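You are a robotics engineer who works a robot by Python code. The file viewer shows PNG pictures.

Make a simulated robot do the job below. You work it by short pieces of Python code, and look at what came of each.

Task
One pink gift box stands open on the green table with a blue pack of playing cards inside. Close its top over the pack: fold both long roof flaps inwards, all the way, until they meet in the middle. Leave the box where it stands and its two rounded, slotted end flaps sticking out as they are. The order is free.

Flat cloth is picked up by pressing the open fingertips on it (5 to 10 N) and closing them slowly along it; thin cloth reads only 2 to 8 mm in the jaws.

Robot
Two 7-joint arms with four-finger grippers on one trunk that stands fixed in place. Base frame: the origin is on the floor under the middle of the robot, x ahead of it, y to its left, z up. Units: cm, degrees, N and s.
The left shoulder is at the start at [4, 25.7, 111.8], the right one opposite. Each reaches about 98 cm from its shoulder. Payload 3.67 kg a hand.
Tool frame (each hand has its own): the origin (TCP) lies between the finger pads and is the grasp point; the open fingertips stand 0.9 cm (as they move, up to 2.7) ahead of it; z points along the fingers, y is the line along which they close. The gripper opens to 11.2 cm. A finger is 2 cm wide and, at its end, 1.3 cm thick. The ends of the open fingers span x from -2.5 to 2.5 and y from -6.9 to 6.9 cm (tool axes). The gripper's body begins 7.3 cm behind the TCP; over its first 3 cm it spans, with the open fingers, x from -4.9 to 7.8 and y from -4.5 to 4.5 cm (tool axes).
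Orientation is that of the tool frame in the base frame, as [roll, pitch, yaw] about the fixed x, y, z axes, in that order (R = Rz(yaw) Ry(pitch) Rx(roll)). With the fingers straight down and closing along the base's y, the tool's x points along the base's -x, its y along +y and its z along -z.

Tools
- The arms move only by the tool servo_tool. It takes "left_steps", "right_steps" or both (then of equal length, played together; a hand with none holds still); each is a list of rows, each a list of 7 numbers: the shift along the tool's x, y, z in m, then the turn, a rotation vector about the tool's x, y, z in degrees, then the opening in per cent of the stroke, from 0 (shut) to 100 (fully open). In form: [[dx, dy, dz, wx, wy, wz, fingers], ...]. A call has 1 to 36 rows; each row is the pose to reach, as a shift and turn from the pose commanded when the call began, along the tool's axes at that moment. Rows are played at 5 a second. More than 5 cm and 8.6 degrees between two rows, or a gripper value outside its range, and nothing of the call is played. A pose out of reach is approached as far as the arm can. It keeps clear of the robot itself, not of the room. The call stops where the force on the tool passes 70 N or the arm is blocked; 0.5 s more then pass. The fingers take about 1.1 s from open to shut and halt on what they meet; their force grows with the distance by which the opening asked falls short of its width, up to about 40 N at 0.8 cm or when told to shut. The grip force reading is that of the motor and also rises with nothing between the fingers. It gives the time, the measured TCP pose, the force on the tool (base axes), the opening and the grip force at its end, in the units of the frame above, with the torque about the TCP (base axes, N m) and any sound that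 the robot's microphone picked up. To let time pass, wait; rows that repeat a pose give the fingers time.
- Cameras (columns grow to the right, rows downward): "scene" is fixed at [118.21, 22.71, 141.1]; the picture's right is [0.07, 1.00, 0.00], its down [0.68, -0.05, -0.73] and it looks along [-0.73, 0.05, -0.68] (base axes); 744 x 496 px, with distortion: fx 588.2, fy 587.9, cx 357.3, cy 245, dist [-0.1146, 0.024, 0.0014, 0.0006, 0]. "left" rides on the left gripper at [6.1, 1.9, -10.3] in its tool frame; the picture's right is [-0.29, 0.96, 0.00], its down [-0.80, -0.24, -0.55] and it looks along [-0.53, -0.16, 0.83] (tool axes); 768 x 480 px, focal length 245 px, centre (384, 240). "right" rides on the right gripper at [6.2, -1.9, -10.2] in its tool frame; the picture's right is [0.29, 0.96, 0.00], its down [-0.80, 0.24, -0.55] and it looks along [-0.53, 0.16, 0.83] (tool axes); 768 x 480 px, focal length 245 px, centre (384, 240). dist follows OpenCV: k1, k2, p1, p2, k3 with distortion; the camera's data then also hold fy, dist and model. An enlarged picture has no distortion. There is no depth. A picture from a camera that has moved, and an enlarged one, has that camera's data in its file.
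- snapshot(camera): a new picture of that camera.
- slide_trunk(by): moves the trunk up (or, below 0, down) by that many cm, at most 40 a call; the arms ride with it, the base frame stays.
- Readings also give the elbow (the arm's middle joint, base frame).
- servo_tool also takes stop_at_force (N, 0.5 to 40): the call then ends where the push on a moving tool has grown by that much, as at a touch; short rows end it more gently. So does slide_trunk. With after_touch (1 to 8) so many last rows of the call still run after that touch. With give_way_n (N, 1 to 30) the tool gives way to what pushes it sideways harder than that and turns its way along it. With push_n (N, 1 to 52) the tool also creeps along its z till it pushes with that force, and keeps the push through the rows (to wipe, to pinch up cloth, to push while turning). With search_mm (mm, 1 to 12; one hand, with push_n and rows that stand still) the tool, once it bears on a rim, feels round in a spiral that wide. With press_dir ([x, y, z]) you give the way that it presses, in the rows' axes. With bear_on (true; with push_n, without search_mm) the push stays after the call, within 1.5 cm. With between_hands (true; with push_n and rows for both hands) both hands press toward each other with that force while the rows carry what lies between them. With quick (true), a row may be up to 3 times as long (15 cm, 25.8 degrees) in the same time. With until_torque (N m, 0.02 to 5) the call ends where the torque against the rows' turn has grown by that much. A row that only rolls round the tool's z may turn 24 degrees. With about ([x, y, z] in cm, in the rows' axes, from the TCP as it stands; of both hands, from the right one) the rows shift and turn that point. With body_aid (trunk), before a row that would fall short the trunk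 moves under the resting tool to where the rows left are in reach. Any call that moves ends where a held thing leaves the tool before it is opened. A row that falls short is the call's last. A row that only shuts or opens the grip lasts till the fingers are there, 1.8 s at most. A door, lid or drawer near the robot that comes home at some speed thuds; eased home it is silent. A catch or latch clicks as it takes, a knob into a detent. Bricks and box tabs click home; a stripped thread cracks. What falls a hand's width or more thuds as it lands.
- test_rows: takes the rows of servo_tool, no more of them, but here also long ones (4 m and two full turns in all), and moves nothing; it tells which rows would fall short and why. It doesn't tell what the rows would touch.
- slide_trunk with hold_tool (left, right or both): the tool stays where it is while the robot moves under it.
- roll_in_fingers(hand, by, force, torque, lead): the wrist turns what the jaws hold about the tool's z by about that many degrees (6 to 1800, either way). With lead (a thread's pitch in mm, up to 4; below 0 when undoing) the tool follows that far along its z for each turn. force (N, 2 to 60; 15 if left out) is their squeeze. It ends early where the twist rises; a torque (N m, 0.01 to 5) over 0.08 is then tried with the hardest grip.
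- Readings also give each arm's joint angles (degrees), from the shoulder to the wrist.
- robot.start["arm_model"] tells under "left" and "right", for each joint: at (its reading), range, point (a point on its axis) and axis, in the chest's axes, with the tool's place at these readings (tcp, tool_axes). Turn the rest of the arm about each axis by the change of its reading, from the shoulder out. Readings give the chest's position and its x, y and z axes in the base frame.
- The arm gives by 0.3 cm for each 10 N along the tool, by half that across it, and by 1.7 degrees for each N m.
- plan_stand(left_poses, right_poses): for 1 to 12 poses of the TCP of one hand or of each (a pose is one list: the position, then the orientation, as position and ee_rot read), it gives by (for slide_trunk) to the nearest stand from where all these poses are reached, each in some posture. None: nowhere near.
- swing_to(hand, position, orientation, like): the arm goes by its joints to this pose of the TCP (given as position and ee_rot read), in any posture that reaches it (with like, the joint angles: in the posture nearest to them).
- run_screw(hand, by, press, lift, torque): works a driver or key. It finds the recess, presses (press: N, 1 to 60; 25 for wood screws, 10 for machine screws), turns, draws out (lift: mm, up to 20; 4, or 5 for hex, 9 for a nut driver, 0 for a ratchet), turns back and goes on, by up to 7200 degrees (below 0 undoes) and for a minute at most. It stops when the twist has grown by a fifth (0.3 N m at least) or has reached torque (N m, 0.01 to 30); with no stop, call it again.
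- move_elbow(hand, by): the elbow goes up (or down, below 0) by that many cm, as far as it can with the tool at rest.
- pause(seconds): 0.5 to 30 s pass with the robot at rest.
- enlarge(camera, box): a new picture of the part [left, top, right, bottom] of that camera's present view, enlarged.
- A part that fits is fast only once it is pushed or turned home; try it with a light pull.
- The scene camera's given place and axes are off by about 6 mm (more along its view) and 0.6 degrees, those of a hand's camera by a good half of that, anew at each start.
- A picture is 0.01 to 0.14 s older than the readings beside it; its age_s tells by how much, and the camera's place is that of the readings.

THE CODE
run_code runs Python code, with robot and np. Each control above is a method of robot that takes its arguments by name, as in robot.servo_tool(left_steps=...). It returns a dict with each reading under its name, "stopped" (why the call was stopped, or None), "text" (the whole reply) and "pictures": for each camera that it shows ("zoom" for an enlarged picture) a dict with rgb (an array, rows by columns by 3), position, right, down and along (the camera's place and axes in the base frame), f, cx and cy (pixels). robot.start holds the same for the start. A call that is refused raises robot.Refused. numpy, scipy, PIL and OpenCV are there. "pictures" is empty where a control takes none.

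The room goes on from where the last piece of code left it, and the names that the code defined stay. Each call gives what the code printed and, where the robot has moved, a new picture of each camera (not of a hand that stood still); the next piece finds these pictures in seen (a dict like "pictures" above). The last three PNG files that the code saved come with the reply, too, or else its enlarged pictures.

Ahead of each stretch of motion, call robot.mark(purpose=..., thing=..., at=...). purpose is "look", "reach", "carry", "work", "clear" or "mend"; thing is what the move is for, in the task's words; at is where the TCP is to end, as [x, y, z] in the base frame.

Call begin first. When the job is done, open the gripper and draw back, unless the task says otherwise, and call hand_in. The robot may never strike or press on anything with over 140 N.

Request:
begin()

```text
The code runs in /workdir/runs/start0.
clock: 0.0
left_position: [41.53, 41.42, 103.85]
left_ee_rot: [179.9, 0.0, 180.0]
left_force: [0.3, 0.0, -0.5]
left_torque: [0.02, 0.01, -0.03]
left_gripper_width: 11.21
left_grasp_force: 0.1
left_joint angles: [6.0, 100.7, 11.1, 121.2, 108.0, -98.7, 33.1]
left_elbow: [6.32, 60.09, 119.06]
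right_position: [50.55, 3.59, 103.51]
right_ee_rot: [-179.9, -0.1, 180.0]
right_force: [0.9, -0.6, 0.1]
right_torque: [0.01, 0.03, -0.02]
right_gripper_width: 11.19
right_grasp_force: 0.1
right_joint angles: [90.9, 16.9, -72.1, 93.4, -88.1, 108.0, -103.0]
right_elbow: [38.45, -32.67, 113.5]
trunk travel left (down, up): [-23.8, 27.6]
chest position: [0.59, 0.17, 111.77]
chest axes: [[1.0, 0.0004, -0.004], [-0.0004, 1.0, -0.0019], [0.004, 0.0019, 1.0]]
at 0 s; pictures: scene, right, left
```

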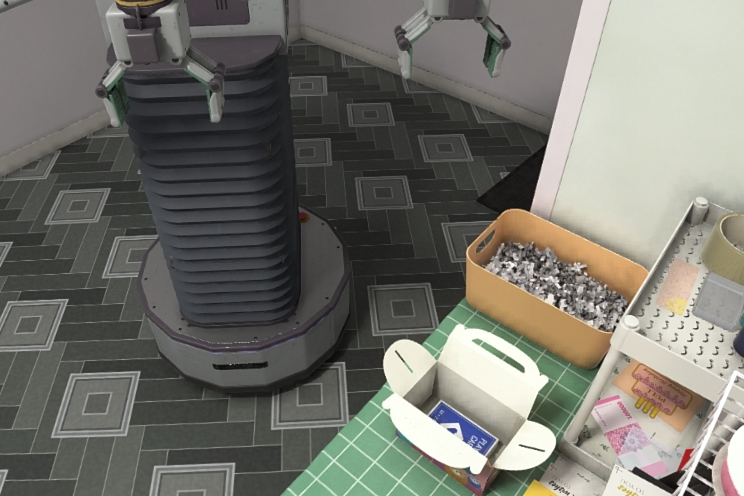

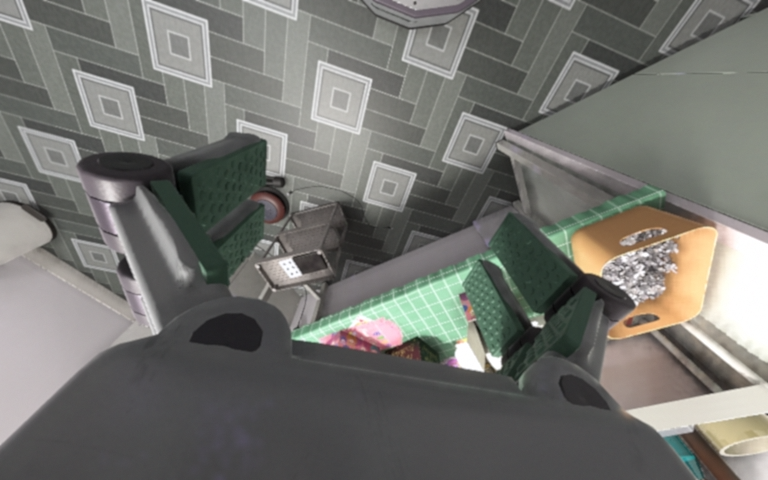

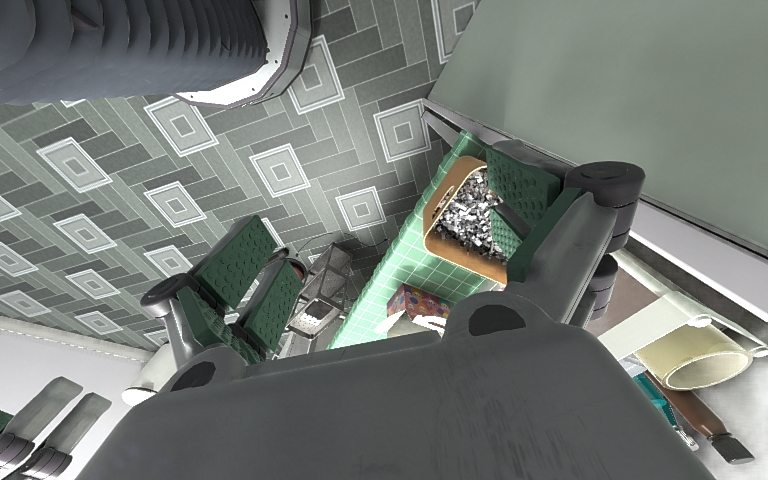

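```python
print(robot.start.keys())
print(robot.start['arm_model'])
for k,v in robot.start['pictures'].items():
    print(k,{a:b for a,b in v.items() if a!='rgb'})
r=robot.enlarge(camera='scene',box=[360,310,580,496])
print(r['text'])
z1=r['pictures']['zoom']
print({a:b for a,b in z1.items() if a!='rgb'}, z1['rgb'].shape)
r=robot.enlarge(camera='left',box=[340,230,520,360])
r=robot.enlarge(camera='right',box=[400,250,600,390])
```

```text
dict_keys(['stopped', 'text', 'clock', 'left_position', 'left_ee_rot', 'left_force', 'left_torque', 'left_gripper_width', 'left_grasp_force', 'left_joint angles', 'left_elbow', 'right_position', 'right_ee_rot', 'right_force', 'right_torque', 'right_gripper_width', 'right_grasp_force', 'right_joint angles', 'right_elbow', 'trunk travel left (down, up)', 'chest position', 'chest axes', 'pictures', 'arm_model'])
{'left': {'at': [5.99, 100.69, 11.15, 121.23, 108.05, -98.71, 33.1], 'range': [[-66.0, 170.0], [-23.0, 147.0], [-147.0, 147.0], [2.0, 144.0], [-164.0, 164.0], [-115.0, 115.0], [-172.0, 172.0]], 'point': [[3.55, 17.9, 0.14], [3.55, 25.44, 0.15], [3.34, 35.8, 2.12], [5.93, 59.85, 7.65], [18.05, 55.59, 10.66], [40.51, 40.91, 14.89], [40.55, 40.93, 9.39]], 'axis': [[0.0, -1.0, -0.0019], [0.9941, -0.0002, 0.1083], [0.0201, -0.9823, -0.1862], [0.2966, 0.1837, -0.9372], [-0.8268, 0.5405, -0.1557], [-0.5463, -0.8376, -0.0065], [-0.0072, -0.0031, 1.0]], 'slides': [False, False, False, False, False, False, False], 'tcp': [40.67, 40.98, -7.26], 'tool_axes': [[-1.0, 0.0002, -0.0072], [0.0002, 1.0, 0.0031], [0.0072, 0.0031, -1.0]]}, 'right': {'at': [90.94, 16.87, -72.08, 93.45, -88.08, 108.02, -103.02], 'range': [[-66.0, 170.0], [-23.0, 147.0], [-147.0, 147.0], [2.0, 144.0], [-164.0, 164.0], [-115.0, 115.0], [-172.0, 172.0]], 'point': [[3.55,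 -18.32, 0.07], [3.55, -25.87, 0.06], [13.64, -28.93, 0.26], [38.05, -33.12, 1.74], [43.9, -22.05, 5.87], [49.65, 3.1, 14.38], [49.69, 3.12, 8.88]], 'axis': [[0.0, -1.0, -0.0019], [0.0204, 0.0019, -0.9998], [0.9568, -0.2902, 0.019], [-0.1087, -0.2962, 0.9489], [0.2117, 0.9258, 0.3133], [-0.9744, 0.2249, -0.0061], [0.0069, 0.0026, -1.0]], 'slides': [False, False, False, False, False, False, False], 'tcp': [49.8, 3.16, -7.77], 'tool_axes': [[-1.0, -0.0003, -0.0069], [-0.0004, 1.0, 0.0026], [0.0069, 0.0026, -1.0]]}}
scene {'position': array([118.21,  22.71, 141.1 ]), 'right': array([0.0664, 0.9978, 0.    ]), 'down': array([ 0.6797, -0.0452, -0.7321]), 'along': array([-0.7304,  0.0486, -0.6812]), 'f': 588.2, 'cx': 357.3, 'cy': 245.0, 'fy': 587.9, 'dist': array([-0.1146,  0.024 ,  0.0014,  0.0006,  0.    ]), 'model': 'radial', 'age_s': 0.061}
right {'position': array([ 44.46,   1.79, 113.74]), 'right': array([-2.878e-01,  9.577e-01, -6.000e-04]), 'down': array([0.7979, 0.2401, 0.553 ]), 'along': array([ 0.5297,  0.1587, -0.8332]), 'f': 245.4, 'cx': 384.0, 'cy': 240.0, 'age_s': 0.039}
left {'position': array([ 35.33,  43.11, 113.97]), 'right': array([ 2.882e-01,  9.576e-01, -2.000e-04]), 'down': array([ 0.7976, -0.24  ,  0.5535]), 'along': array([ 0.5299, -0.1596, -0.8329]), 'f': 245.4, 'cx': 384.0, 'cy': 240.0, 'age_s': 0.05}
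2.57 times; it has an f, cx and cy of its own
{'position': array([118.21,  22.71, 141.1 ]), 'right': array([0.0664, 0.9978, 0.    ]), 'down': array([ 0.6797, -0.0452, -0.7321]), 'along': array([-0.7304,  0.0486, -0.6812]), 'f': 1509.5, 'cx': 72.3, 'cy': -167.3, 'age_s': 0.061} (500, 744, 3)
at 0 s; pictures: 002_zoom.png, 003_zoom.png, 004_zoom.png
```

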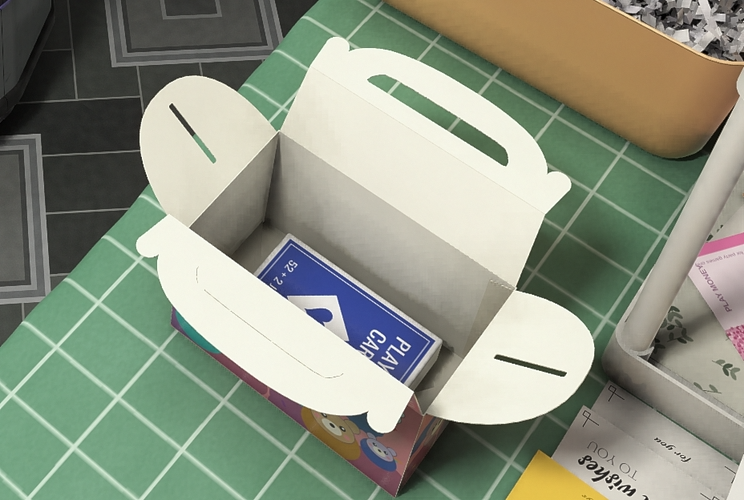

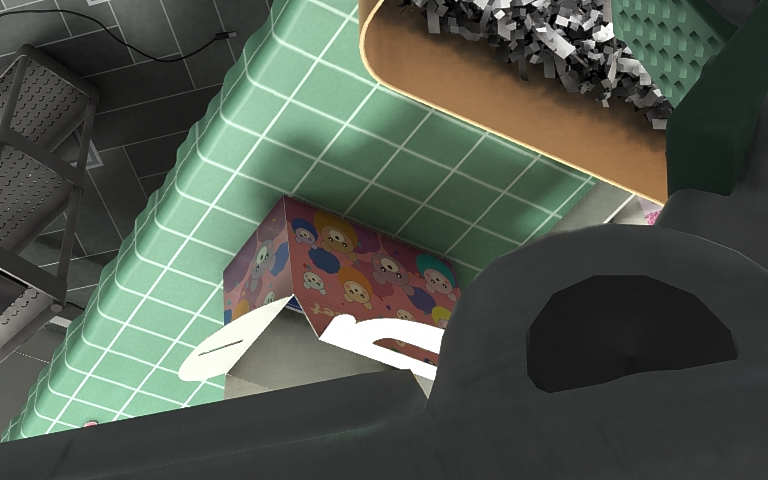

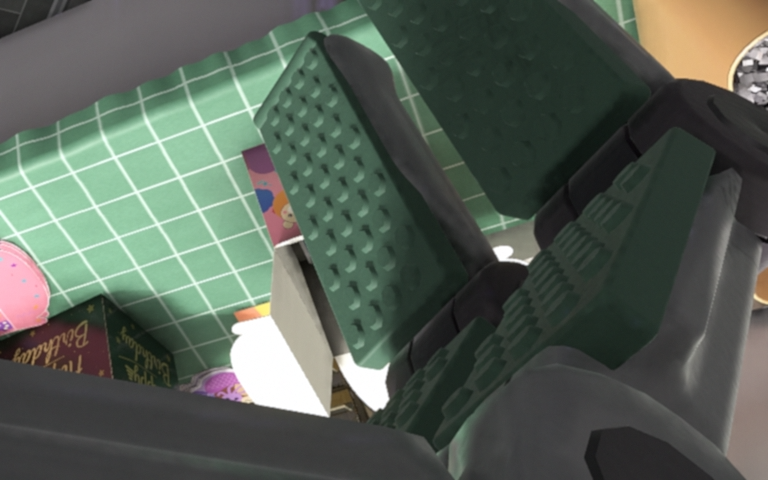

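```python
import cv2
from PIL import Image
def ray(p,u,v):
    if 'dist' in p:
        K=np.array([[p['f'],0,p['cx']],[0,p.get('fy',p['f']),p['cy']],[0,0,1]])
        x,y=cv2.undistortPoints(np.array([[[u,v]]],float),K,np.array(p['dist']))[0,0]
    else:
        x=(u-p['cx'])/p['f'];y=(v-p['cy'])/p['f']
    d=np.array(p['along'])+x*np.array(p['right'])+y*np.array(p['down'])
    return np.array(p['position'],float),d/np.linalg.norm(d)
def tri(*rs):
    A=np.zeros((3,3));b=np.zeros(3)
    for o,d in rs:
        M=np.eye(3)-np.outer(d,d);A+=M;b+=M@o
    X=np.linalg.solve(A,b)
    return X.round(2),[round(float(np.linalg.norm(np.cross(X-o,d))),2) for o,d in rs]
def onz(p,u,v,z):
    o,d=ray(p,u,v);return (o+d*(z-o[2])/d[2]).round(2)
def proj(p,X):
    X=np.atleast_2d(X)-np.array(p['position'])
    x=X@p['right']/(X@p['along']);y=X@p['down']/(X@p['along'])
    if 'dist' in p:
        k1,k2,p1,p2,k3=p['dist'];r2=x*x+y*y
        s=1+k1*r2+k2*r2*r2
        x,y=x*s+2*p1*x*y+p2*(r2+2*x*x),y*s+p1*(r2+2*y*y)+2*p2*x*y
    return np.c_[p['cx']+p['f']*x,p['cy']+p.get('fy',p['f'])*y]
zl=robot.enlarge(camera='left',box=[340,230,520,360])['pictures']['zoom']
zr=robot.enlarge(camera='right',box=[400,250,600,390])['pictures']['zoom']
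print('A',tri(ray(z1,279,131),ray(zl,293,294)))
print('D',tri(ray(z1,190,227),ray(zl,226,373),ray(zr,274,246)))
print('Dbot',tri(ray(z1,171,324),ray(zl,223,272),ray(zr,242,152)))
print('Abot',tri(ray(z1,265,222),ray(zl,285,196)))
print('creaseA',tri(ray(z1,311,67),ray(zl,320,338)))
z2=robot.enlarge(camera='scene',box=[420,310,570,440])['pictures']['zoom']
z3=robot.enlarge(camera='scene',box=[370,380,520,496])['pictures']['zoom']
z4=robot.enlarge(camera='scene',box=[420,180,744,496])['pictures']['zoom']
```

```text
A (array([74.71, 35.8 , 79.89]), [0.03, 0.03])
D (array([80.01, 30.61, 80.4 ]), [0.11, 0.26, 0.21])
Dbot (array([80.23, 30.4 , 72.42]), [0.37, 0.26, 0.5])
Abot (array([74.81, 35.82, 72.01]), [0.06, 0.06])
creaseA (array([73.89, 37.13, 83.75]), [0.04, 0.04])
at 0 s; pictures: 007_zoom.png, 008_zoom.png, 009_zoom.png
```

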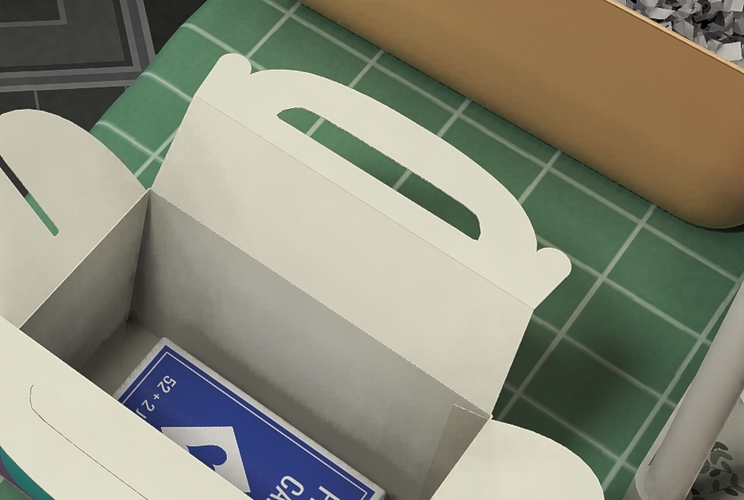

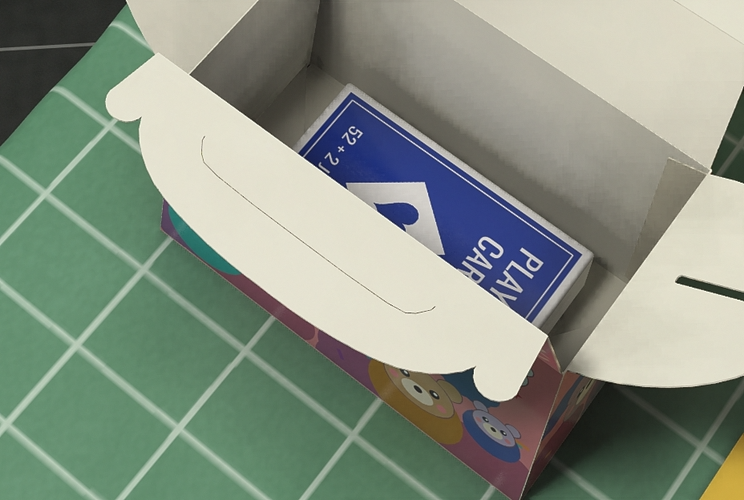

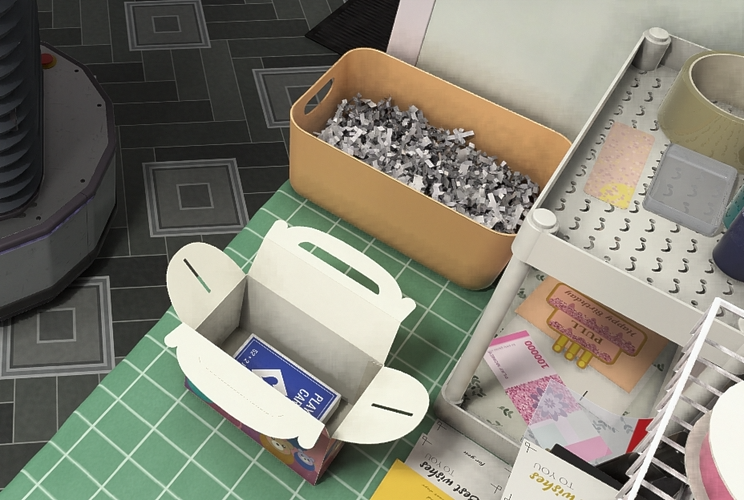

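```python
zr_=80.0
A=onz(z1,279,131,zr_);B=onz(z1,516,289,zr_);C=onz(z1,424,416,zr_);D=onz(z1,190,227,zr_)
print(A,B,C,D)
for p,q in[(A,B),(B,C),(C,D),(D,A)]:
    print(np.linalg.norm(q-p),np.degrees(np.arctan2((q-p)[1],(q-p)[0])))
print('bottom C',onz(z1,396,495,72),'D',onz(z1,171,324,72),'A',onz(z1,265,222,72))
def onplane(p,u,v,P0,n):
    o,d=ray(p,u,v);return o+d*((P0-o)@n)/(d@n)
u=(B-A)/np.linalg.norm(B-A); w=np.array([-u[1],u[0],0])
print(u,w)
O=(A+C)/2
def loc(X): return np.array([(X-O)@u,(X-O)@w,X[2]]).round(2)
for n,(px,py),P in [('crA',(311,67),A),('earA',(334,38),A),('crB',(546,215),B),('earB',(570,180),B),('crC',(414,391),C),('earC',(392,427),C),('crD',(168,215),A),('earD',(137,241),A)]:
    print(n,loc(onplane(z1,px,py,P,u)))
print([loc(X) for X in (A,B,C,D)])
print('handle top far',loc(onplane(z1,468,85,O,u)),'near',loc(onplane(z1,237,366,O,u)))
print('end flap tips',loc(onplane(z1,152,92,O,w)),loc(onplane(z1,590,378,O,w)))
print('slot',loc(onplane(z1,171,104,O,w)),loc(onplane(z1,214,162,O,w)),loc(onplane(z1,496,357,O,w)),loc(onplane(z1,566,374,O,w)))
print(tri(ray(z1,171,104),ray(zl,198,355)),tri(ray(z1,214,162),ray(zl,244,339)))
S=robot.start['pictures']['scene'];L=robot.start['pictures']['left'];R=robot.start['pictures']['right']
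Image.fromarray(L['rgb']).resize((1536,960),Image.LANCZOS).save('L.png')
Image.fromarray(R['rgb']).resize((1536,960),Image.LANCZOS).save('R.png')
Image.fromarray(S['rgb']).resize((1488,992),Image.LANCZOS).save('S.png')
```

```text
[74.78 35.75 80.  ] [83.99 44.93 80.  ] [89.55 39.42 80.  ] [79.85 30.74 80.  ]
13.00371100878514 44.90653225336412
7.827751912267021 -44.741213234446896
13.016620145029973 -138.17637711079755
7.12776262231003 135.3410422788588
bottom C [89.4  39.44 72.  ] D [80.27 30.16 72.  ] A [74.79 35.76 72.  ]
[0.70825936 0.70595232 0.        ] [-0.70595232  0.70825936  0.        ]
crA [-6.53  6.11 82.91]
earA [-6.53  7.99 83.39]
crB [ 6.48  4.25 85.54]
earB [ 6.48  6.17 85.99]
crC [ 6.53 -6.41 85.91]
earC [ 6.53 -7.72 84.99]
crD [-6.53 -4.99 83.  ]
earD [-6.53 -7.18 83.54]
[array([-6.53,  3.91, 80.  ]), array([ 6.48,  3.91, 80.  ]), array([ 6.53, -3.91, 80.  ]), array([-6.47, -3.21, 80.  ])]
handle top far [-0.    9.44 83.84] near [ 0.   -8.61 82.79]
end flap tips [-11.48  -0.    82.67] [11.2   0.   83.57]
slot [-10.32   0.    82.75] [-7.58  0.   80.63] [ 7.54  0.   80.72] [10.33  0.   82.79]
(array([74.79, 30.31, 82.66]), [0.0, 0.0]) (array([76.78, 32.32, 80.58]), [0.08, 0.08])
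at 0 s; pictures: L.png, R.png, S.png
```

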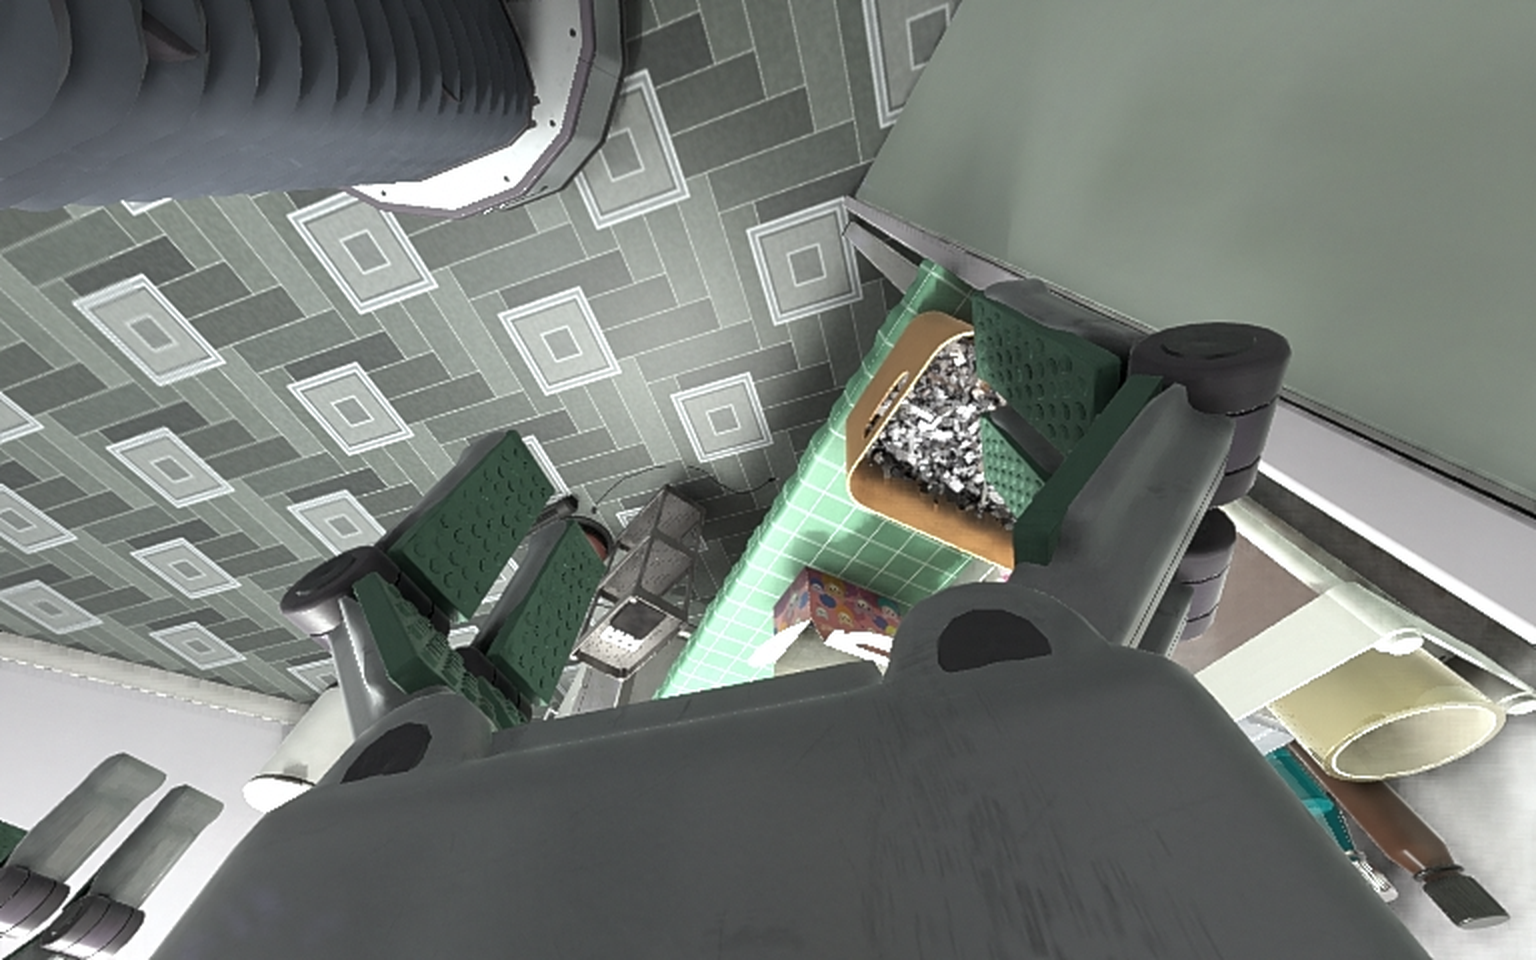

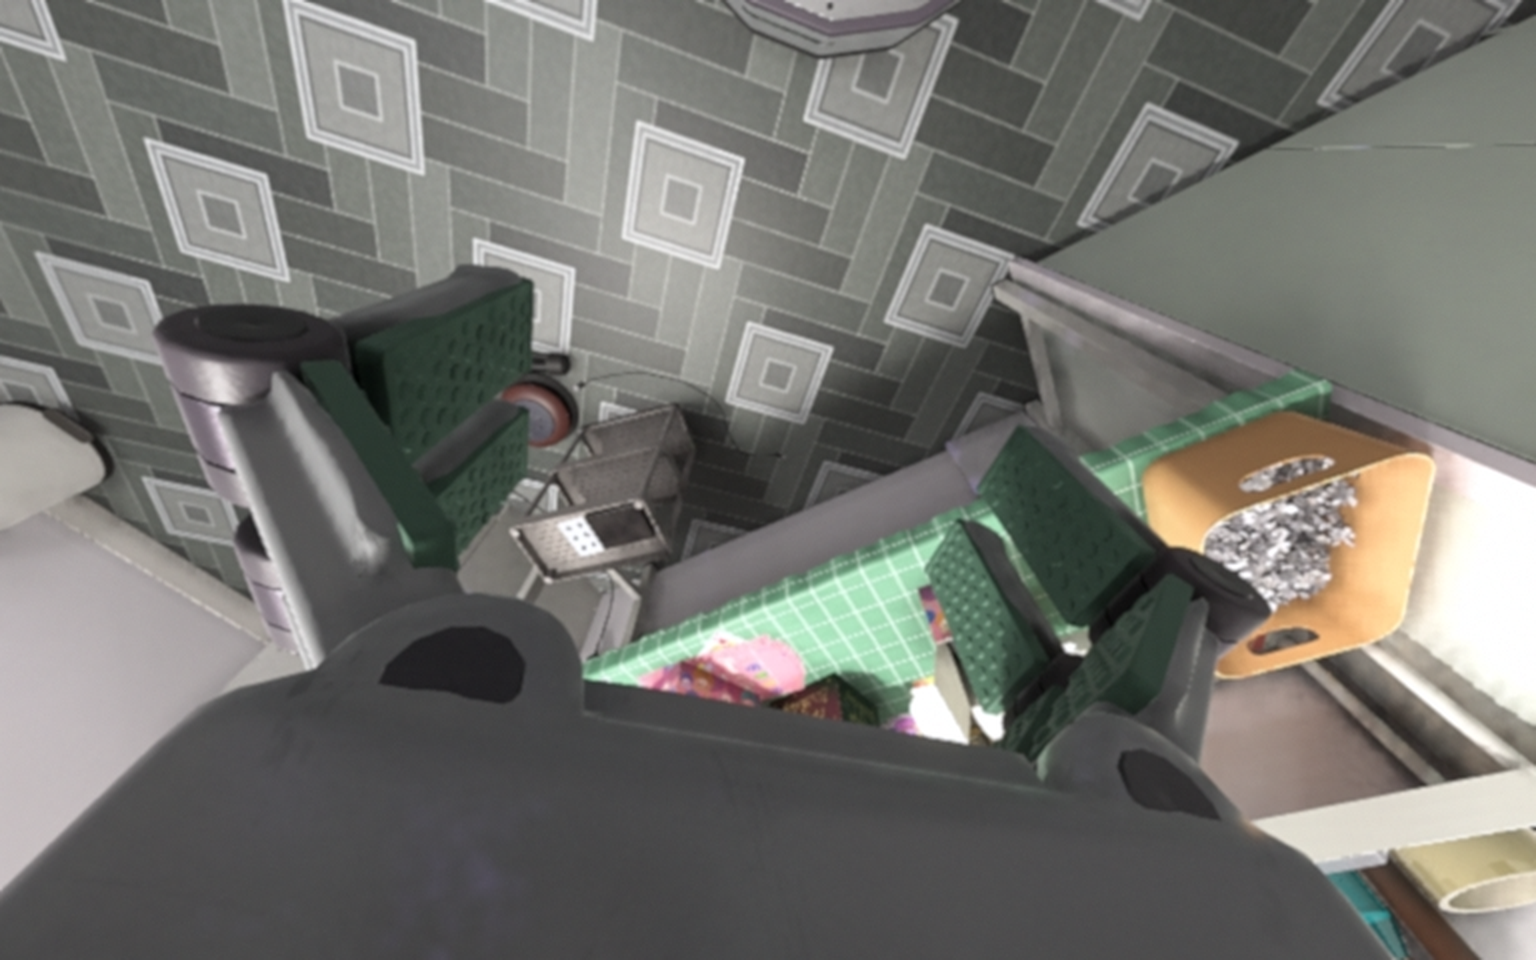

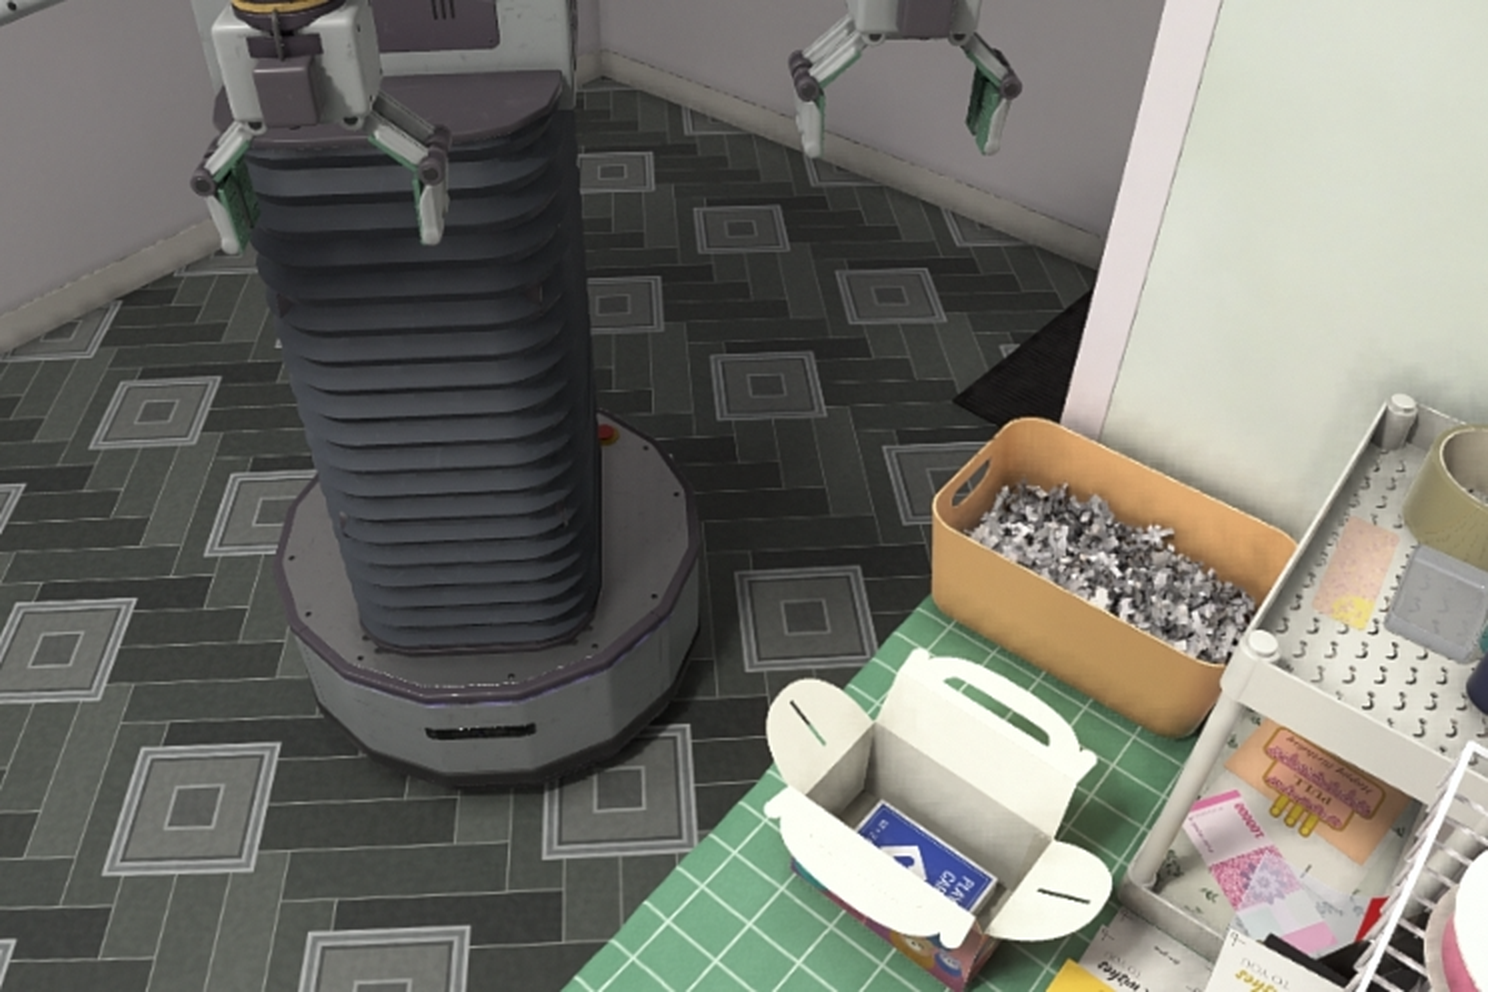

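```python
from scipy.optimize import least_squares
from scipy.spatial.transform import Rotation as Rot, Slerp
Z=np.array([0,0,1.])
def W(a,b,z): return np.array([O[0],O[1],0])+a*u+b*w+z*Z
def sym(p,p1,p2):
    f=lambda x:np.r_[proj(p,W(-x[0],x[1],x[2]))[0]-p1,proj(p,W(x[0],x[1],x[2]))[0]-p2]
    s=least_squares(f,[6,0,84]);return s.x.round(2),s.fun.round(1)
print('crease+',sym(z1,(311,67),(546,215)))
print('crease-',sym(z1,(168,215),(414,391)))
print('notch+',sym(z2,(251,72),(538,253)))
print('notch-',sym(z3,(141,118),(475,367)))
print('hole+',sym(z2,(276,116),(479,240)))
print('wall foot',tri(ray(L,425,100),ray(R,503,131)))
X=tri(ray(L,464,131),ray(R,653,186));print('table corner',X,loc(X[0]))
X=tri(ray(L,700,320),ray(S,631,322));print('post',X,loc(X[0]))
X=tri(ray(L,700,320),ray(S,701,202));print('post',X,loc(X[0]))
zt=X[0][2]
print(loc(onz(S,631,322,zt)),loc(onz(S,570,443,74)))
print('basket',loc(onz(S,470,304,72)),loc(onz(S,590,368,72)))
X=tri(ray(S,486,242),ray(R,643,237),ray(L,443,203));print('basket handle',X,loc(X[0]))
def ori(tilt,roll=0):
    R0=np.c_[-u,w,-Z]
    return Rot.from_rotvec(np.radians(roll)*u)*Rot.from_rotvec(-np.radians(tilt)*w)*Rot.from_matrix(R0)
print(ori(30).as_matrix().round(2),ori(30,-10).as_matrix().round(2))
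for t in (20,25,30,35,40):
    ps=[list(W(0,b,86))+list(ori(t,r).as_euler('xyz',degrees=True)) for b,r in[(4,-10),(-6,-8),(-6,0),(0,0)]]
    try: print(t,robot.plan_stand(left_poses=ps)['text'])
    except Exception as e: print(t,e)
g=robot.enlarge(camera='scene',box=[380,0,530,100])['pictures']['zoom']
g2=robot.enlarge(camera='scene',box=[70,0,260,135])['pictures']['zoom']
```

```text
crease+ (array([ 6.21,  5.5 , 83.8 ]), array([ 0.2, -0.3, -0.2,  0.3]))
crease- (array([ 6.21, -5.39, 83.89]), array([ 0.9, -1.3, -0.8,  1.1]))
notch+ (array([ 5.31,  7.3 , 84.05]), array([-0.8,  1.3,  0.8, -1.2]))
notch- (array([ 5.29, -7.24, 83.84]), array([ 0.4, -0.5, -0.4,  0.5]))
hole+ (array([ 3.7 ,  6.44, 84.02]), array([ 0.7, -1. , -0.6,  1. ]))
wall foot (array([48.01, 57.01, -1.79]), [0.28, 0.28])
table corner (array([46.13, 53.45, 71.  ]), [0.06, 0.06]) [-14.32  36.68  71.  ]
post (array([71.61, 66.68, 89.26]), [8.21, 8.21]) [13.06 28.06 89.26]
post (array([65.76, 69.23, 96.89]), [0.04, 0.04]) [10.72 33.99 96.89]
[11.4   9.2  96.89] [11.53  8.42 74.  ]
basket [-11.79  21.26  72.  ] [ 8.17 22.39 72.  ]
basket handle (array([53.06, 47.15, 80.36]), [0.51, 0.58, 0.19]) [-13.86  27.32  80.36]
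[[-0.61 -0.71  0.35]
 [-0.61  0.71  0.35]
 [-0.5  -0.   -0.87]] [[-0.55 -0.7   0.46]
 [-0.67  0.7   0.25]
 [-0.49 -0.17 -0.85]]
20 by: None
25 by: None
30 by: None
35 by: None
40 by: None
at 0 s; pictures: scene, 015_zoom.png, 016_zoom.png
```

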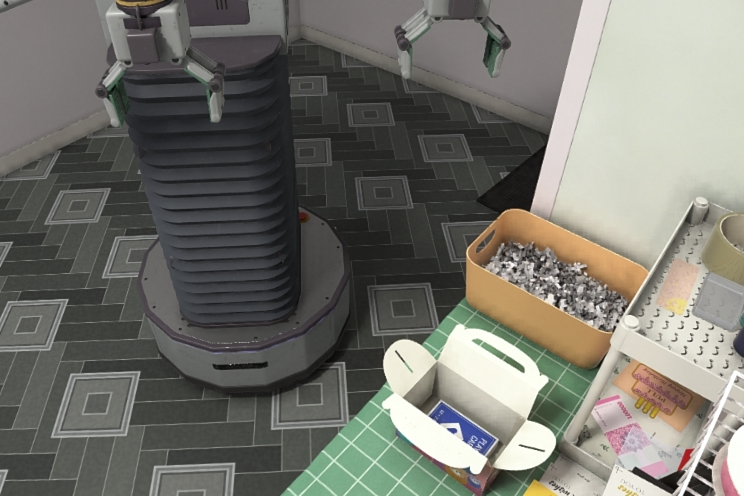

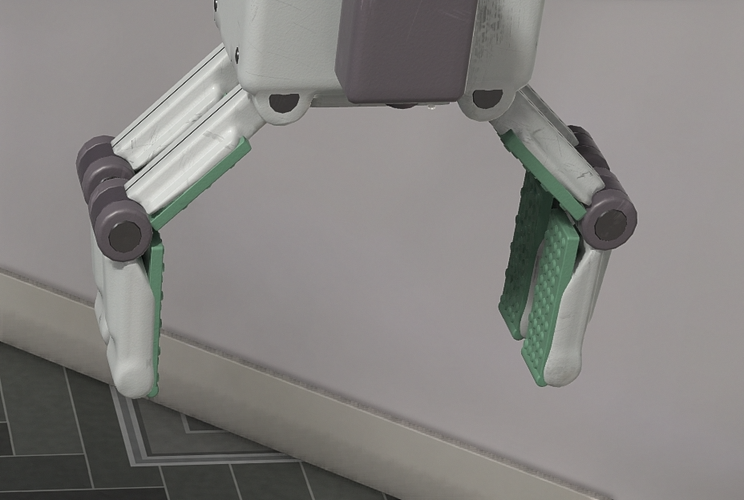

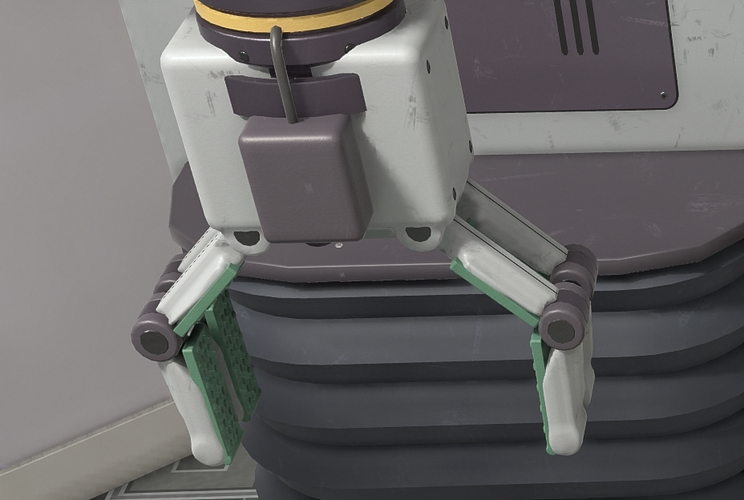

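```python
print('tips',loc(onz(z1,468,85,84.1)),loc(onz(z1,237,366,84.0)))
am=robot.start['arm_model']['left']
CP=np.array(robot.start['chest position']);CA=np.array(robot.start['chest axes']).T
def fk(q,am=am):
    Rm=np.eye(3);t=np.zeros(3);pts=[]
    for i in range(7):
        p=np.array(am['point'][i]);a=np.array(am['axis'][i])
        pts.append(Rm@p+t)
        Ri=Rot.from_rotvec(a/np.linalg.norm(a)*np.radians(q[i]-am['at'][i])).as_matrix()
        t=t+Rm@(p-Ri@p);Rm=Rm@Ri
    return CP+CA@(Rm@np.array(am['tcp'])+t),CA@Rm@np.array(am['tool_axes']).T,[CP+CA@p for p in pts]
print(fk(am['at']))
P=np.array(am['point']);print(np.linalg.norm(P[3]-P[1]),np.linalg.norm(P[5]-P[3]))
for e in (2,10,20,30):
    q=list(am['at']);q[3]=e;pts=fk(q)[2];print(e,np.linalg.norm(pts[5]-pts[1]))
for t in (25,30,35,40,45,50,60):
    out=[]
    for b,r in[(4,-10),(0,0),(-3,0),(-6,0),(-4,-10)]:
        ps=[[float(x) for x in list(W(0,b,86))+list(ori(t,r).as_euler('xyz',degrees=True))]]
        wr=W(0,b,86)-22.15*ori(t,r).as_matrix()[:,2]
        out.append((robot.plan_stand(left_poses=ps)['by'],round(np.linalg.norm(wr-[4,25.7,111.8]),1)))
    print(t,out)
```

```text
tips [7.00e-02 9.24e+00 8.41e+01] [ 0.31 -9.17 84.  ]
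(array([ 41.214568,  41.152474, 104.269458]), array([[-1.00002888e+00, -1.87600000e-04,  3.19876000e-03],
       [-2.13680000e-04,  1.00000597e+00,  1.20288000e-03],
       [-3.20038000e-03,  1.19920000e-03, -1.00003469e+00]]), [array([  4.1334  ,  18.071686, 111.86179 ]), array([  4.130424,  25.611705, 111.857464]), array([  3.92416 ,  35.975364, 113.80862 ]), array([  6.52666 ,  60.036907, 119.282565]), array([ 18.660404,  55.787474, 122.252179]), array([ 41.143196,  41.124495, 126.420231]), array([ 41.161188,  41.134061, 120.920033])])
35.29819400479293 40.08637673823864
2 75.20722855029645
10 75.38471526026306
20 75.09226577179058
30 74.23066853439376
25 [(0.0, np.float64(67.4)), (None, np.float64(72.0)), (None, np.float64(73.9)), (None, np.float64(76.0)), (None, np.float64(72.3))]
30 [(0.0, np.float64(66.2)), (0.0, np.float64(70.7)), (None, np.float64(72.8)), (None, np.float64(74.9)), (0.0, np.float64(71.2))]
35 [(0.0, np.float64(65.1)), (0.0, np.float64(69.7)), (-10.0, np.float64(71.7)), (None, np.float64(73.8)), (0.0, np.float64(70.3))]
40 [(-10.0, np.float64(64.2)), (0.0, np.float64(68.7)), (0.0, np.float64(70.8)), (None, np.float64(72.9)), (0.0, np.float64(69.4))]
45 [(-10.0, np.float64(63.4)), (-10.0, np.float64(67.8)), (-10.0, np.float64(69.9)), (-10.0, np.float64(72.1)), (-10.0, np.float64(68.8))]
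50 [(-10.0, np.float64(62.9)), (-10.0, np.float64(67.2)), (-10.0, np.float64(69.3)), (-10.0, np.float64(71.5)), (-10.0, np.float64(68.3))]
60 [(-10.0, np.float64(62.3)), (-10.0, np.float64(66.3)), (-10.0, np.float64(68.4)), (-10.0, np.float64(70.6)), (-10.0, np.float64(67.8))]
at 0 s; pictures: scene
```

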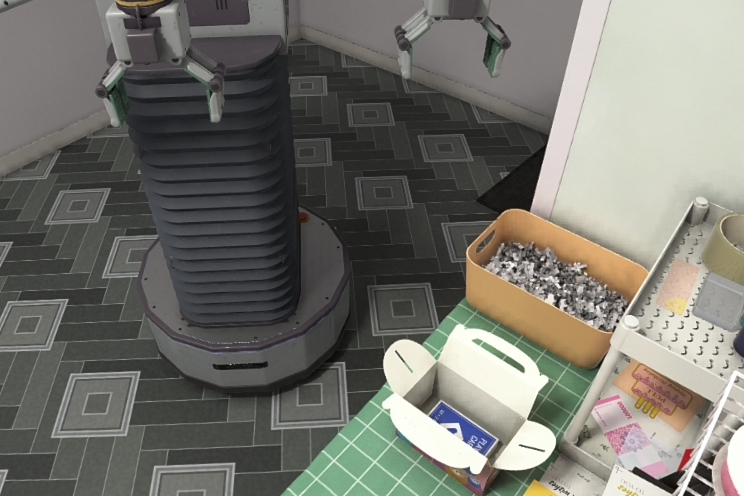

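```python
TILT=33
cmd=[np.array(robot.start['left_position'],float),Rot.from_euler('xyz',robot.start['left_ee_rot'],degrees=True)]
def rows(poses):
    out=[]
    for p,Rr,g in poses:
        d=cmd[1].inv().apply(p-cmd[0])/100
        rv=(cmd[1].inv()*Rr).as_rotvec(degrees=True)
        out.append([float(x) for x in (*d,*rv,g)])
    return out
def steps(poses):
    ps=[(cmd[0],cmd[1],0)]+list(poses)
    return max(np.linalg.norm(a[0]-b[0]) for a,b in zip(ps,ps[1:])),max(np.degrees((a[1].inv()*b[1]).magnitude()) for a,b in zip(ps,ps[1:]))
def go(poses,**k):
    r=robot.servo_tool(left_steps=rows(poses),**k)
    if r['stopped']:
        cmd[0]=np.array(r['left_position']);cmd[1]=Rot.from_euler('xyz',r['left_ee_rot'],degrees=True)
    else:
        cmd[0],cmd[1]=poses[-1][0],poses[-1][1]
    print(r['text']);print('aim',poses[-1][0].round(2),poses[-1][1].as_euler('xyz',degrees=True).round(1))
    return r
def ztip(wd):
    Lk=4.6;y=wd/2-1.95
    return 2.7-Lk+np.sqrt(Lk**2-y*y)
def padpose(side,b,z,roll,wd=11.2,a=-0.5):
    Rr=ori(TILT,roll);c=np.array([1.0,side*wd/2,ztip(wd)-1.5])
    return (W(a,b,z)-Rr.apply(c),Rr,float(np.clip(wd/11.2*100,0,100)))
def tip(phi):
    an=np.radians(52.6-phi);return 3.9+6.67*np.sin(an),80+6.67*np.cos(an)
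pre=padpose(1,11.0,84.0,-18)
P0=cmd[0];P3=pre[0];P1=P0+np.array([14,0,0]);P2=P3+np.array([-4,2,13])
sl=Slerp([0,1],Rot.concatenate([cmd[1],pre[1]]))
app=[];N=16
for i in range(1,N+1):
    t=i/N;s=t*t*(3-2*t)
    p=(1-s)**3*P0+3*(1-s)**2*s*P1+3*(1-s)*s*s*P2+s**3*P3
    t2=min(1,t/0.88);app.append((p,sl(t2*t2*(3-2*t2)),100))
print(steps(app),ztip(11.2),ztip(0))
for p,Rr,g in app[7:]:
    print(loc(p),loc(p+Rr.apply([2.5,5.6,.9])),loc(p+Rr.apply([2.5,-5.6,.9])),loc(p+Rr.apply([7.8,4.5,-7.3])))
f1=[padpose(1,*tip(ph),np.interp(ph,[0,65,90],[-18,-10,-3])) for ph in range(0,91,15)]
f2=[padpose(-1,-10.5,84,-3),padpose(-1,-9.2,84,0),padpose(-1,0,85.2,0,wd=0)]
print(robot.test_rows(left_steps=rows(app+f1+f2))['text'])
```

```text
(np.float64(4.304384713829589), np.float64(6.540812915352087)) 0.8995535358338844 2.2662333107976567
[-9.52 16.43 99.68] [-9.89 22.09 97.19] [-13.1   11.47  98.7 ] [-17.58  24.08 102.98]
[-6.7  13.9  97.89] [-7.44 19.38 95.08] [-9.8   8.6  97.04] [-15.52  20.98 100.43]
[-4.27 11.63 95.82] [-5.31 16.9  92.72] [-6.91  6.07 95.11] [-13.71  18.09  97.67]
[-2.34  9.71 93.57] [-3.62 14.76 90.21] [-4.57  3.96 93.02] [-12.25  15.58  94.84]
[-0.95  8.18 91.29] [-2.41 13.04 87.73] [-2.86  2.3  90.87] [-11.2   13.54  92.1 ]
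[-7.000e-02  7.040e+00  8.917e+01] [-1.64 11.77 85.48] [-1.76  1.09 88.85] [-10.51  12.04  89.68]
[ 0.41  6.27 87.4 ] [-1.2  10.95 83.66] [-1.2   0.29 87.12] [-10.11  11.13  87.79]
[ 0.61  5.83 86.2 ] [-0.99 10.5  82.46] [-0.99 -0.15 85.92] [-9.9  10.69 86.6 ]
[ 0.67  5.69 85.77] [-0.94 10.36 82.03] [-0.94 -0.29 85.49] [-9.85 10.55 86.16]
left hand would fall short: row 19, 20, 21, 22, 23, 24, 25, 26 (row 19: joint 1, 2 at its end (1 is at the shoulder); short by 1.5 cm and 2.0 degrees; another posture of the arm reaches the last pose; with body_aid the robot looks for a place from which the rows are in reach)
at 0 s; pictures: scene
```

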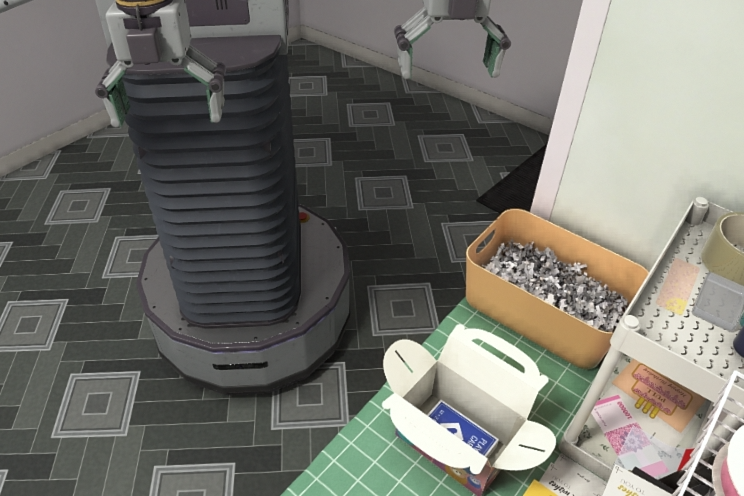

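```python
rng=np.array(am['range']);q0=np.array(am['at'])
def ik(p,Rr,qs,wt=0.002,qref=None):
    qref=np.array(qs if qref is None else qref,float)
    def f(q):
        pp,RR,_=fk(q)
        return np.r_[pp-p,(Rot.from_matrix(RR)*Rr.inv()).as_rotvec(degrees=True)*.5,wt*(q-qref)]
    s=least_squares(f,np.clip(qs,rng[:,0]+1,rng[:,1]-1),bounds=(rng[:,0],rng[:,1]))
    return s.x,np.linalg.norm(s.fun[:6])
hov=(W(-2,8,94),pre[1],100)
sols=[]
for qs in ([90,40,-90,60,90,-70,30],[70,35,-60,60,90,-70,30],[60,20,-30,60,60,-70,30],[60,20,-30,60,120,-70,30],[105,40,-110,60,120,-70,30],[80,45,-70,60,130,-70,60]):
    q,e=ik(hov[0],hov[1],np.array(qs,float));sols.append(q)
    print(q.round(0),round(e,2),fk(q)[2][3].round(0))
q,e=ik(hov[0],hov[1],sols[0],qref=q0);print('nearest',q.round(0),e,fk(q)[2][3].round(0))
for qq in (q,sols[0]):
    for t in np.linspace(0,1,9):
        p,Rr,pts=fk(q0+(qq-q0)*t);print(round(t,2),p.round(0),loc(p),'elbow',pts[3].round(0),'wrist',pts[5].round(0),Rr[:,2].round(2))
    qq2=qq
    for P_ in [pre]+f1+f2:
        qq2,e=ik(P_[0],P_[1],qq2);print('   ',qq2.round(0),round(e,2))
```

```text
[ 89.  57. -89.  86.  60. -66.  85.] 0.0 [ 26.  53. 112.]
[ 69.  54. -61.  86.  50. -75.  79.] 0.0 [ 26.  53. 105.]
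[ 49.  41. -28.  86.  32. -86.  66.] 0.0 [27. 47. 96.]
[ 59.  50. -46.  86.  43. -79.  74.] 0.0 [ 26.  51. 101.]
[ 108.   55. -116.   86.   70.  -57.   89.] 0.0 [ 26.  53. 118.]
[ 86.  57. -85.  86.  59. -68.  84.] 0.0 [ 26.  53. 111.]
nearest [ 51.  43. -31.  86.  34. -85.  67.] 0.0015551531262302225 [27. 48. 97.]
0.0 [ 41.  41. 104.] [-26.49  31.44 104.27] elbow [  7.  60. 119.] wrist [ 41.  41. 126.] [ 0.  0. -1.]
0.12 [ 45.  45. 103.] [-21.02  31.29 103.18] elbow [  7.  61. 115.] wrist [ 42.  45. 125.] [ 0.13 -0.02 -0.99]
0.25 [ 49.  48. 102.] [-16.08  30.76 101.51] elbow [  8.  61. 111.] wrist [ 44.  49. 123.] [ 0.23 -0.02 -0.97]
0.38 [53. 50. 99.] [-11.78  29.49  99.41] elbow [ 10.  60. 107.] wrist [ 46.  50. 120.] [ 0.31 -0.01 -0.95]
0.5 [57. 51. 97.] [-8.21 27.24 97.17] elbow [ 12.  59. 103.] wrist [ 49.  51. 118.] [ 0.37  0.01 -0.93]
0.62 [61. 51. 95.] [-5.4  23.88 95.17] elbow [ 16.  57. 100.] wrist [ 52.  50. 115.] [ 0.42  0.05 -0.91]
0.75 [66. 49. 94.] [-3.41 19.45 93.75] elbow [19. 55. 98.] wrist [ 56.  47. 113.] [ 0.47  0.09 -0.88]
0.88 [71. 46. 93.] [-2.26 14.08 93.28] elbow [23. 52. 97.] wrist [ 59.  43. 112.] [ 0.51  0.14 -0.85]
1.0 [75. 42. 94.] [-2.  8. 94.] elbow [27. 48. 97.] wrist [ 63.  37. 112.] [ 0.57  0.2  -0.8 ]
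    [ 49.  38. -34.  75.  30. -74.  66.] 0.0
    [ 51.  36. -35.  72.  29. -74.  66.] 0.0
    [ 54.  33. -36.  69.  28. -76.  65.] 0.0
    [ 57.  31. -38.  65.  27. -77.  65.] 0.0
    [ 61.  28. -39.  61.  26. -78.  64.] 0.0
    [ 63.  24. -41.  55.  24. -77.  63.] 0.0
    [ 67.  20. -43.  46.  22. -77.  62.] 0.0
    [ 71.  14. -45.  34.  21. -75.  60.] 0.0
    [ 69.  15. -45.  36.  21. -74.  60.] 0.0
    [ 69.  16. -46.  38.  20. -77.  59.] 0.0
    [ 64.  24. -45.  54.  22. -84.  60.] 0.0
0.0 [ 41.  41. 104.] [-26.49  31.44 104.27] elbow [  7.  60. 119.] wrist [ 41.  41. 126.] [ 0.  0. -1.]
0.12 [ 45.  44. 102.] [-21.79  31.25 102.07] elbow [  6.  61. 116.] wrist [ 43.  46. 124.] [ 0.09 -0.06 -0.99]
0.25 [48. 46. 99.] [-17.73  30.12  99.32] elbow [  7.  61. 113.] wrist [ 45.  49. 121.] [ 0.17 -0.1  -0.98]
0.38 [52. 47. 96.] [-14.33  27.84  96.42] elbow [  9.  60. 110.] wrist [ 47.  50. 118.] [ 0.24 -0.11 -0.97]
0.5 [57. 47. 94.] [-11.53  24.48  93.81] elbow [ 12.  60. 108.] wrist [ 50.  49. 115.] [ 0.29 -0.1  -0.95]
0.62 [61. 46. 92.] [-9.17 20.37 91.93] elbow [ 16.  59. 107.] wrist [ 54.  47. 113.] [ 0.35 -0.06 -0.94]
0.75 [66. 44. 91.] [-6.99 15.94 91.13] elbow [ 19.  57. 107.] wrist [ 57.  44. 111.] [ 0.41  0.   -0.91]
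0.88 [71. 43. 92.] [-4.69 11.68 91.72] elbow [ 23.  55. 109.] wrist [ 60.  40. 111.] [ 0.48  0.09 -0.87]
1.0 [75. 42. 94.] [-2.  8. 94.] elbow [ 26.  53. 112.] wrist [ 63.  37. 112.] [ 0.57  0.2  -0.8 ]
    [ 83.  51. -91.  75.  58. -57.  85.] 0.0
    [ 83.  48. -91.  72.  58. -58.  85.] 0.0
    [ 84.  45. -91.  69.  59. -60.  83.] 0.0
    [ 85.  42. -91.  65.  59. -62.  82.] 0.0
    [ 86.  38. -92.  61.  60. -64.  80.] 0.0
    [ 86.  33. -92.  55.  60. -65.  78.] 0.0
    [ 86.  27. -92.  46.  61. -66.  75.] 0.0
    [ 85.  18. -93.  34.  62. -66.  69.] 0.0
    [ 84.  20. -93.  36.  61. -65.  71.] 0.0
    [ 84.  21. -94.  38.  61. -68.  70.] 0.0
    [ 87.  32. -95.  54.  59. -72.  75.] 0.0
at 0 s; pictures: none, as the robot has not moved
```

```python
def mkapp(d1,d2=(-4,2,13),N=16):
    P0=cmd[0];P3=pre[0];P1=P0+np.array(d1);P2=P3+np.array(d2)
    sl=Slerp([0,1],Rot.concatenate([cmd[1],pre[1]]));app=[]
    for i in range(1,N+1):
        t=i/N;s=t*t*(3-2*t)
        p=(1-s)**3*P0+3*(1-s)**2*s*P1+3*(1-s)*s*s*P2+s**3*P3
        t2=min(1,t/0.88);app.append((p,sl(t2*t2*(3-2*t2)),100))
    return app
for d1 in [(14,-5,-8),(8,-8,-12),(5,-15,-10),(3,-5,-20),(3,-15,-20),(8,-20,0)]:
    a=mkapp(d1)
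    print(d1,robot.test_rows(left_steps=rows(a+f1+f2))['text'][:200])
```

```text
(14, -5, -8) left hand would fall short: row 19, 20, 21, 22, 23, 24, 25, 26 (row 19: joint 1, 2 at its end (1 is at the shoulder); short by 1.5 cm and 2.0 degrees; another posture of the arm reaches the last pose;
(8, -8, -12) left hand would fall short: row 19, 20, 21, 22, 23, 24, 25, 26 (row 19: joint 1, 2 at its end (1 is at the shoulder); short by 1.5 cm and 2.0 degrees; another posture of the arm reaches the last pose;
(5, -15, -10) left hand would fall short: row 19, 20, 21, 22, 23, 24, 25, 26 (row 19: joint 1, 2 at its end (1 is at the shoulder); short by 1.5 cm and 2.0 degrees; another posture of the arm reaches the last pose;
(3, -5, -20) left hand would fall short: row 19, 20, 21, 22, 23, 24, 25, 26 (row 19: joint 1, 2 at its end (1 is at the shoulder); short by 1.5 cm and 2.0 degrees; another posture of the arm reaches the last pose;
(3, -15, -20) left hand would fall short: row 19, 20, 21, 22, 23, 24, 25, 26 (row 19: joint 1, 2 at its end (1 is at the shoulder); short by 1.5 cm and 2.0 degrees; another posture of the arm reaches the last pose;
(8, -20, 0) left hand would fall short: row 19, 20, 21, 22, 23, 24, 25, 26 (row 19: joint 1, 2 at its end (1 is at the shoulder); short by 1.5 cm and 2.0 degrees; another posture of the arm reaches the last pose;
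at 0 s; pictures: scene
```

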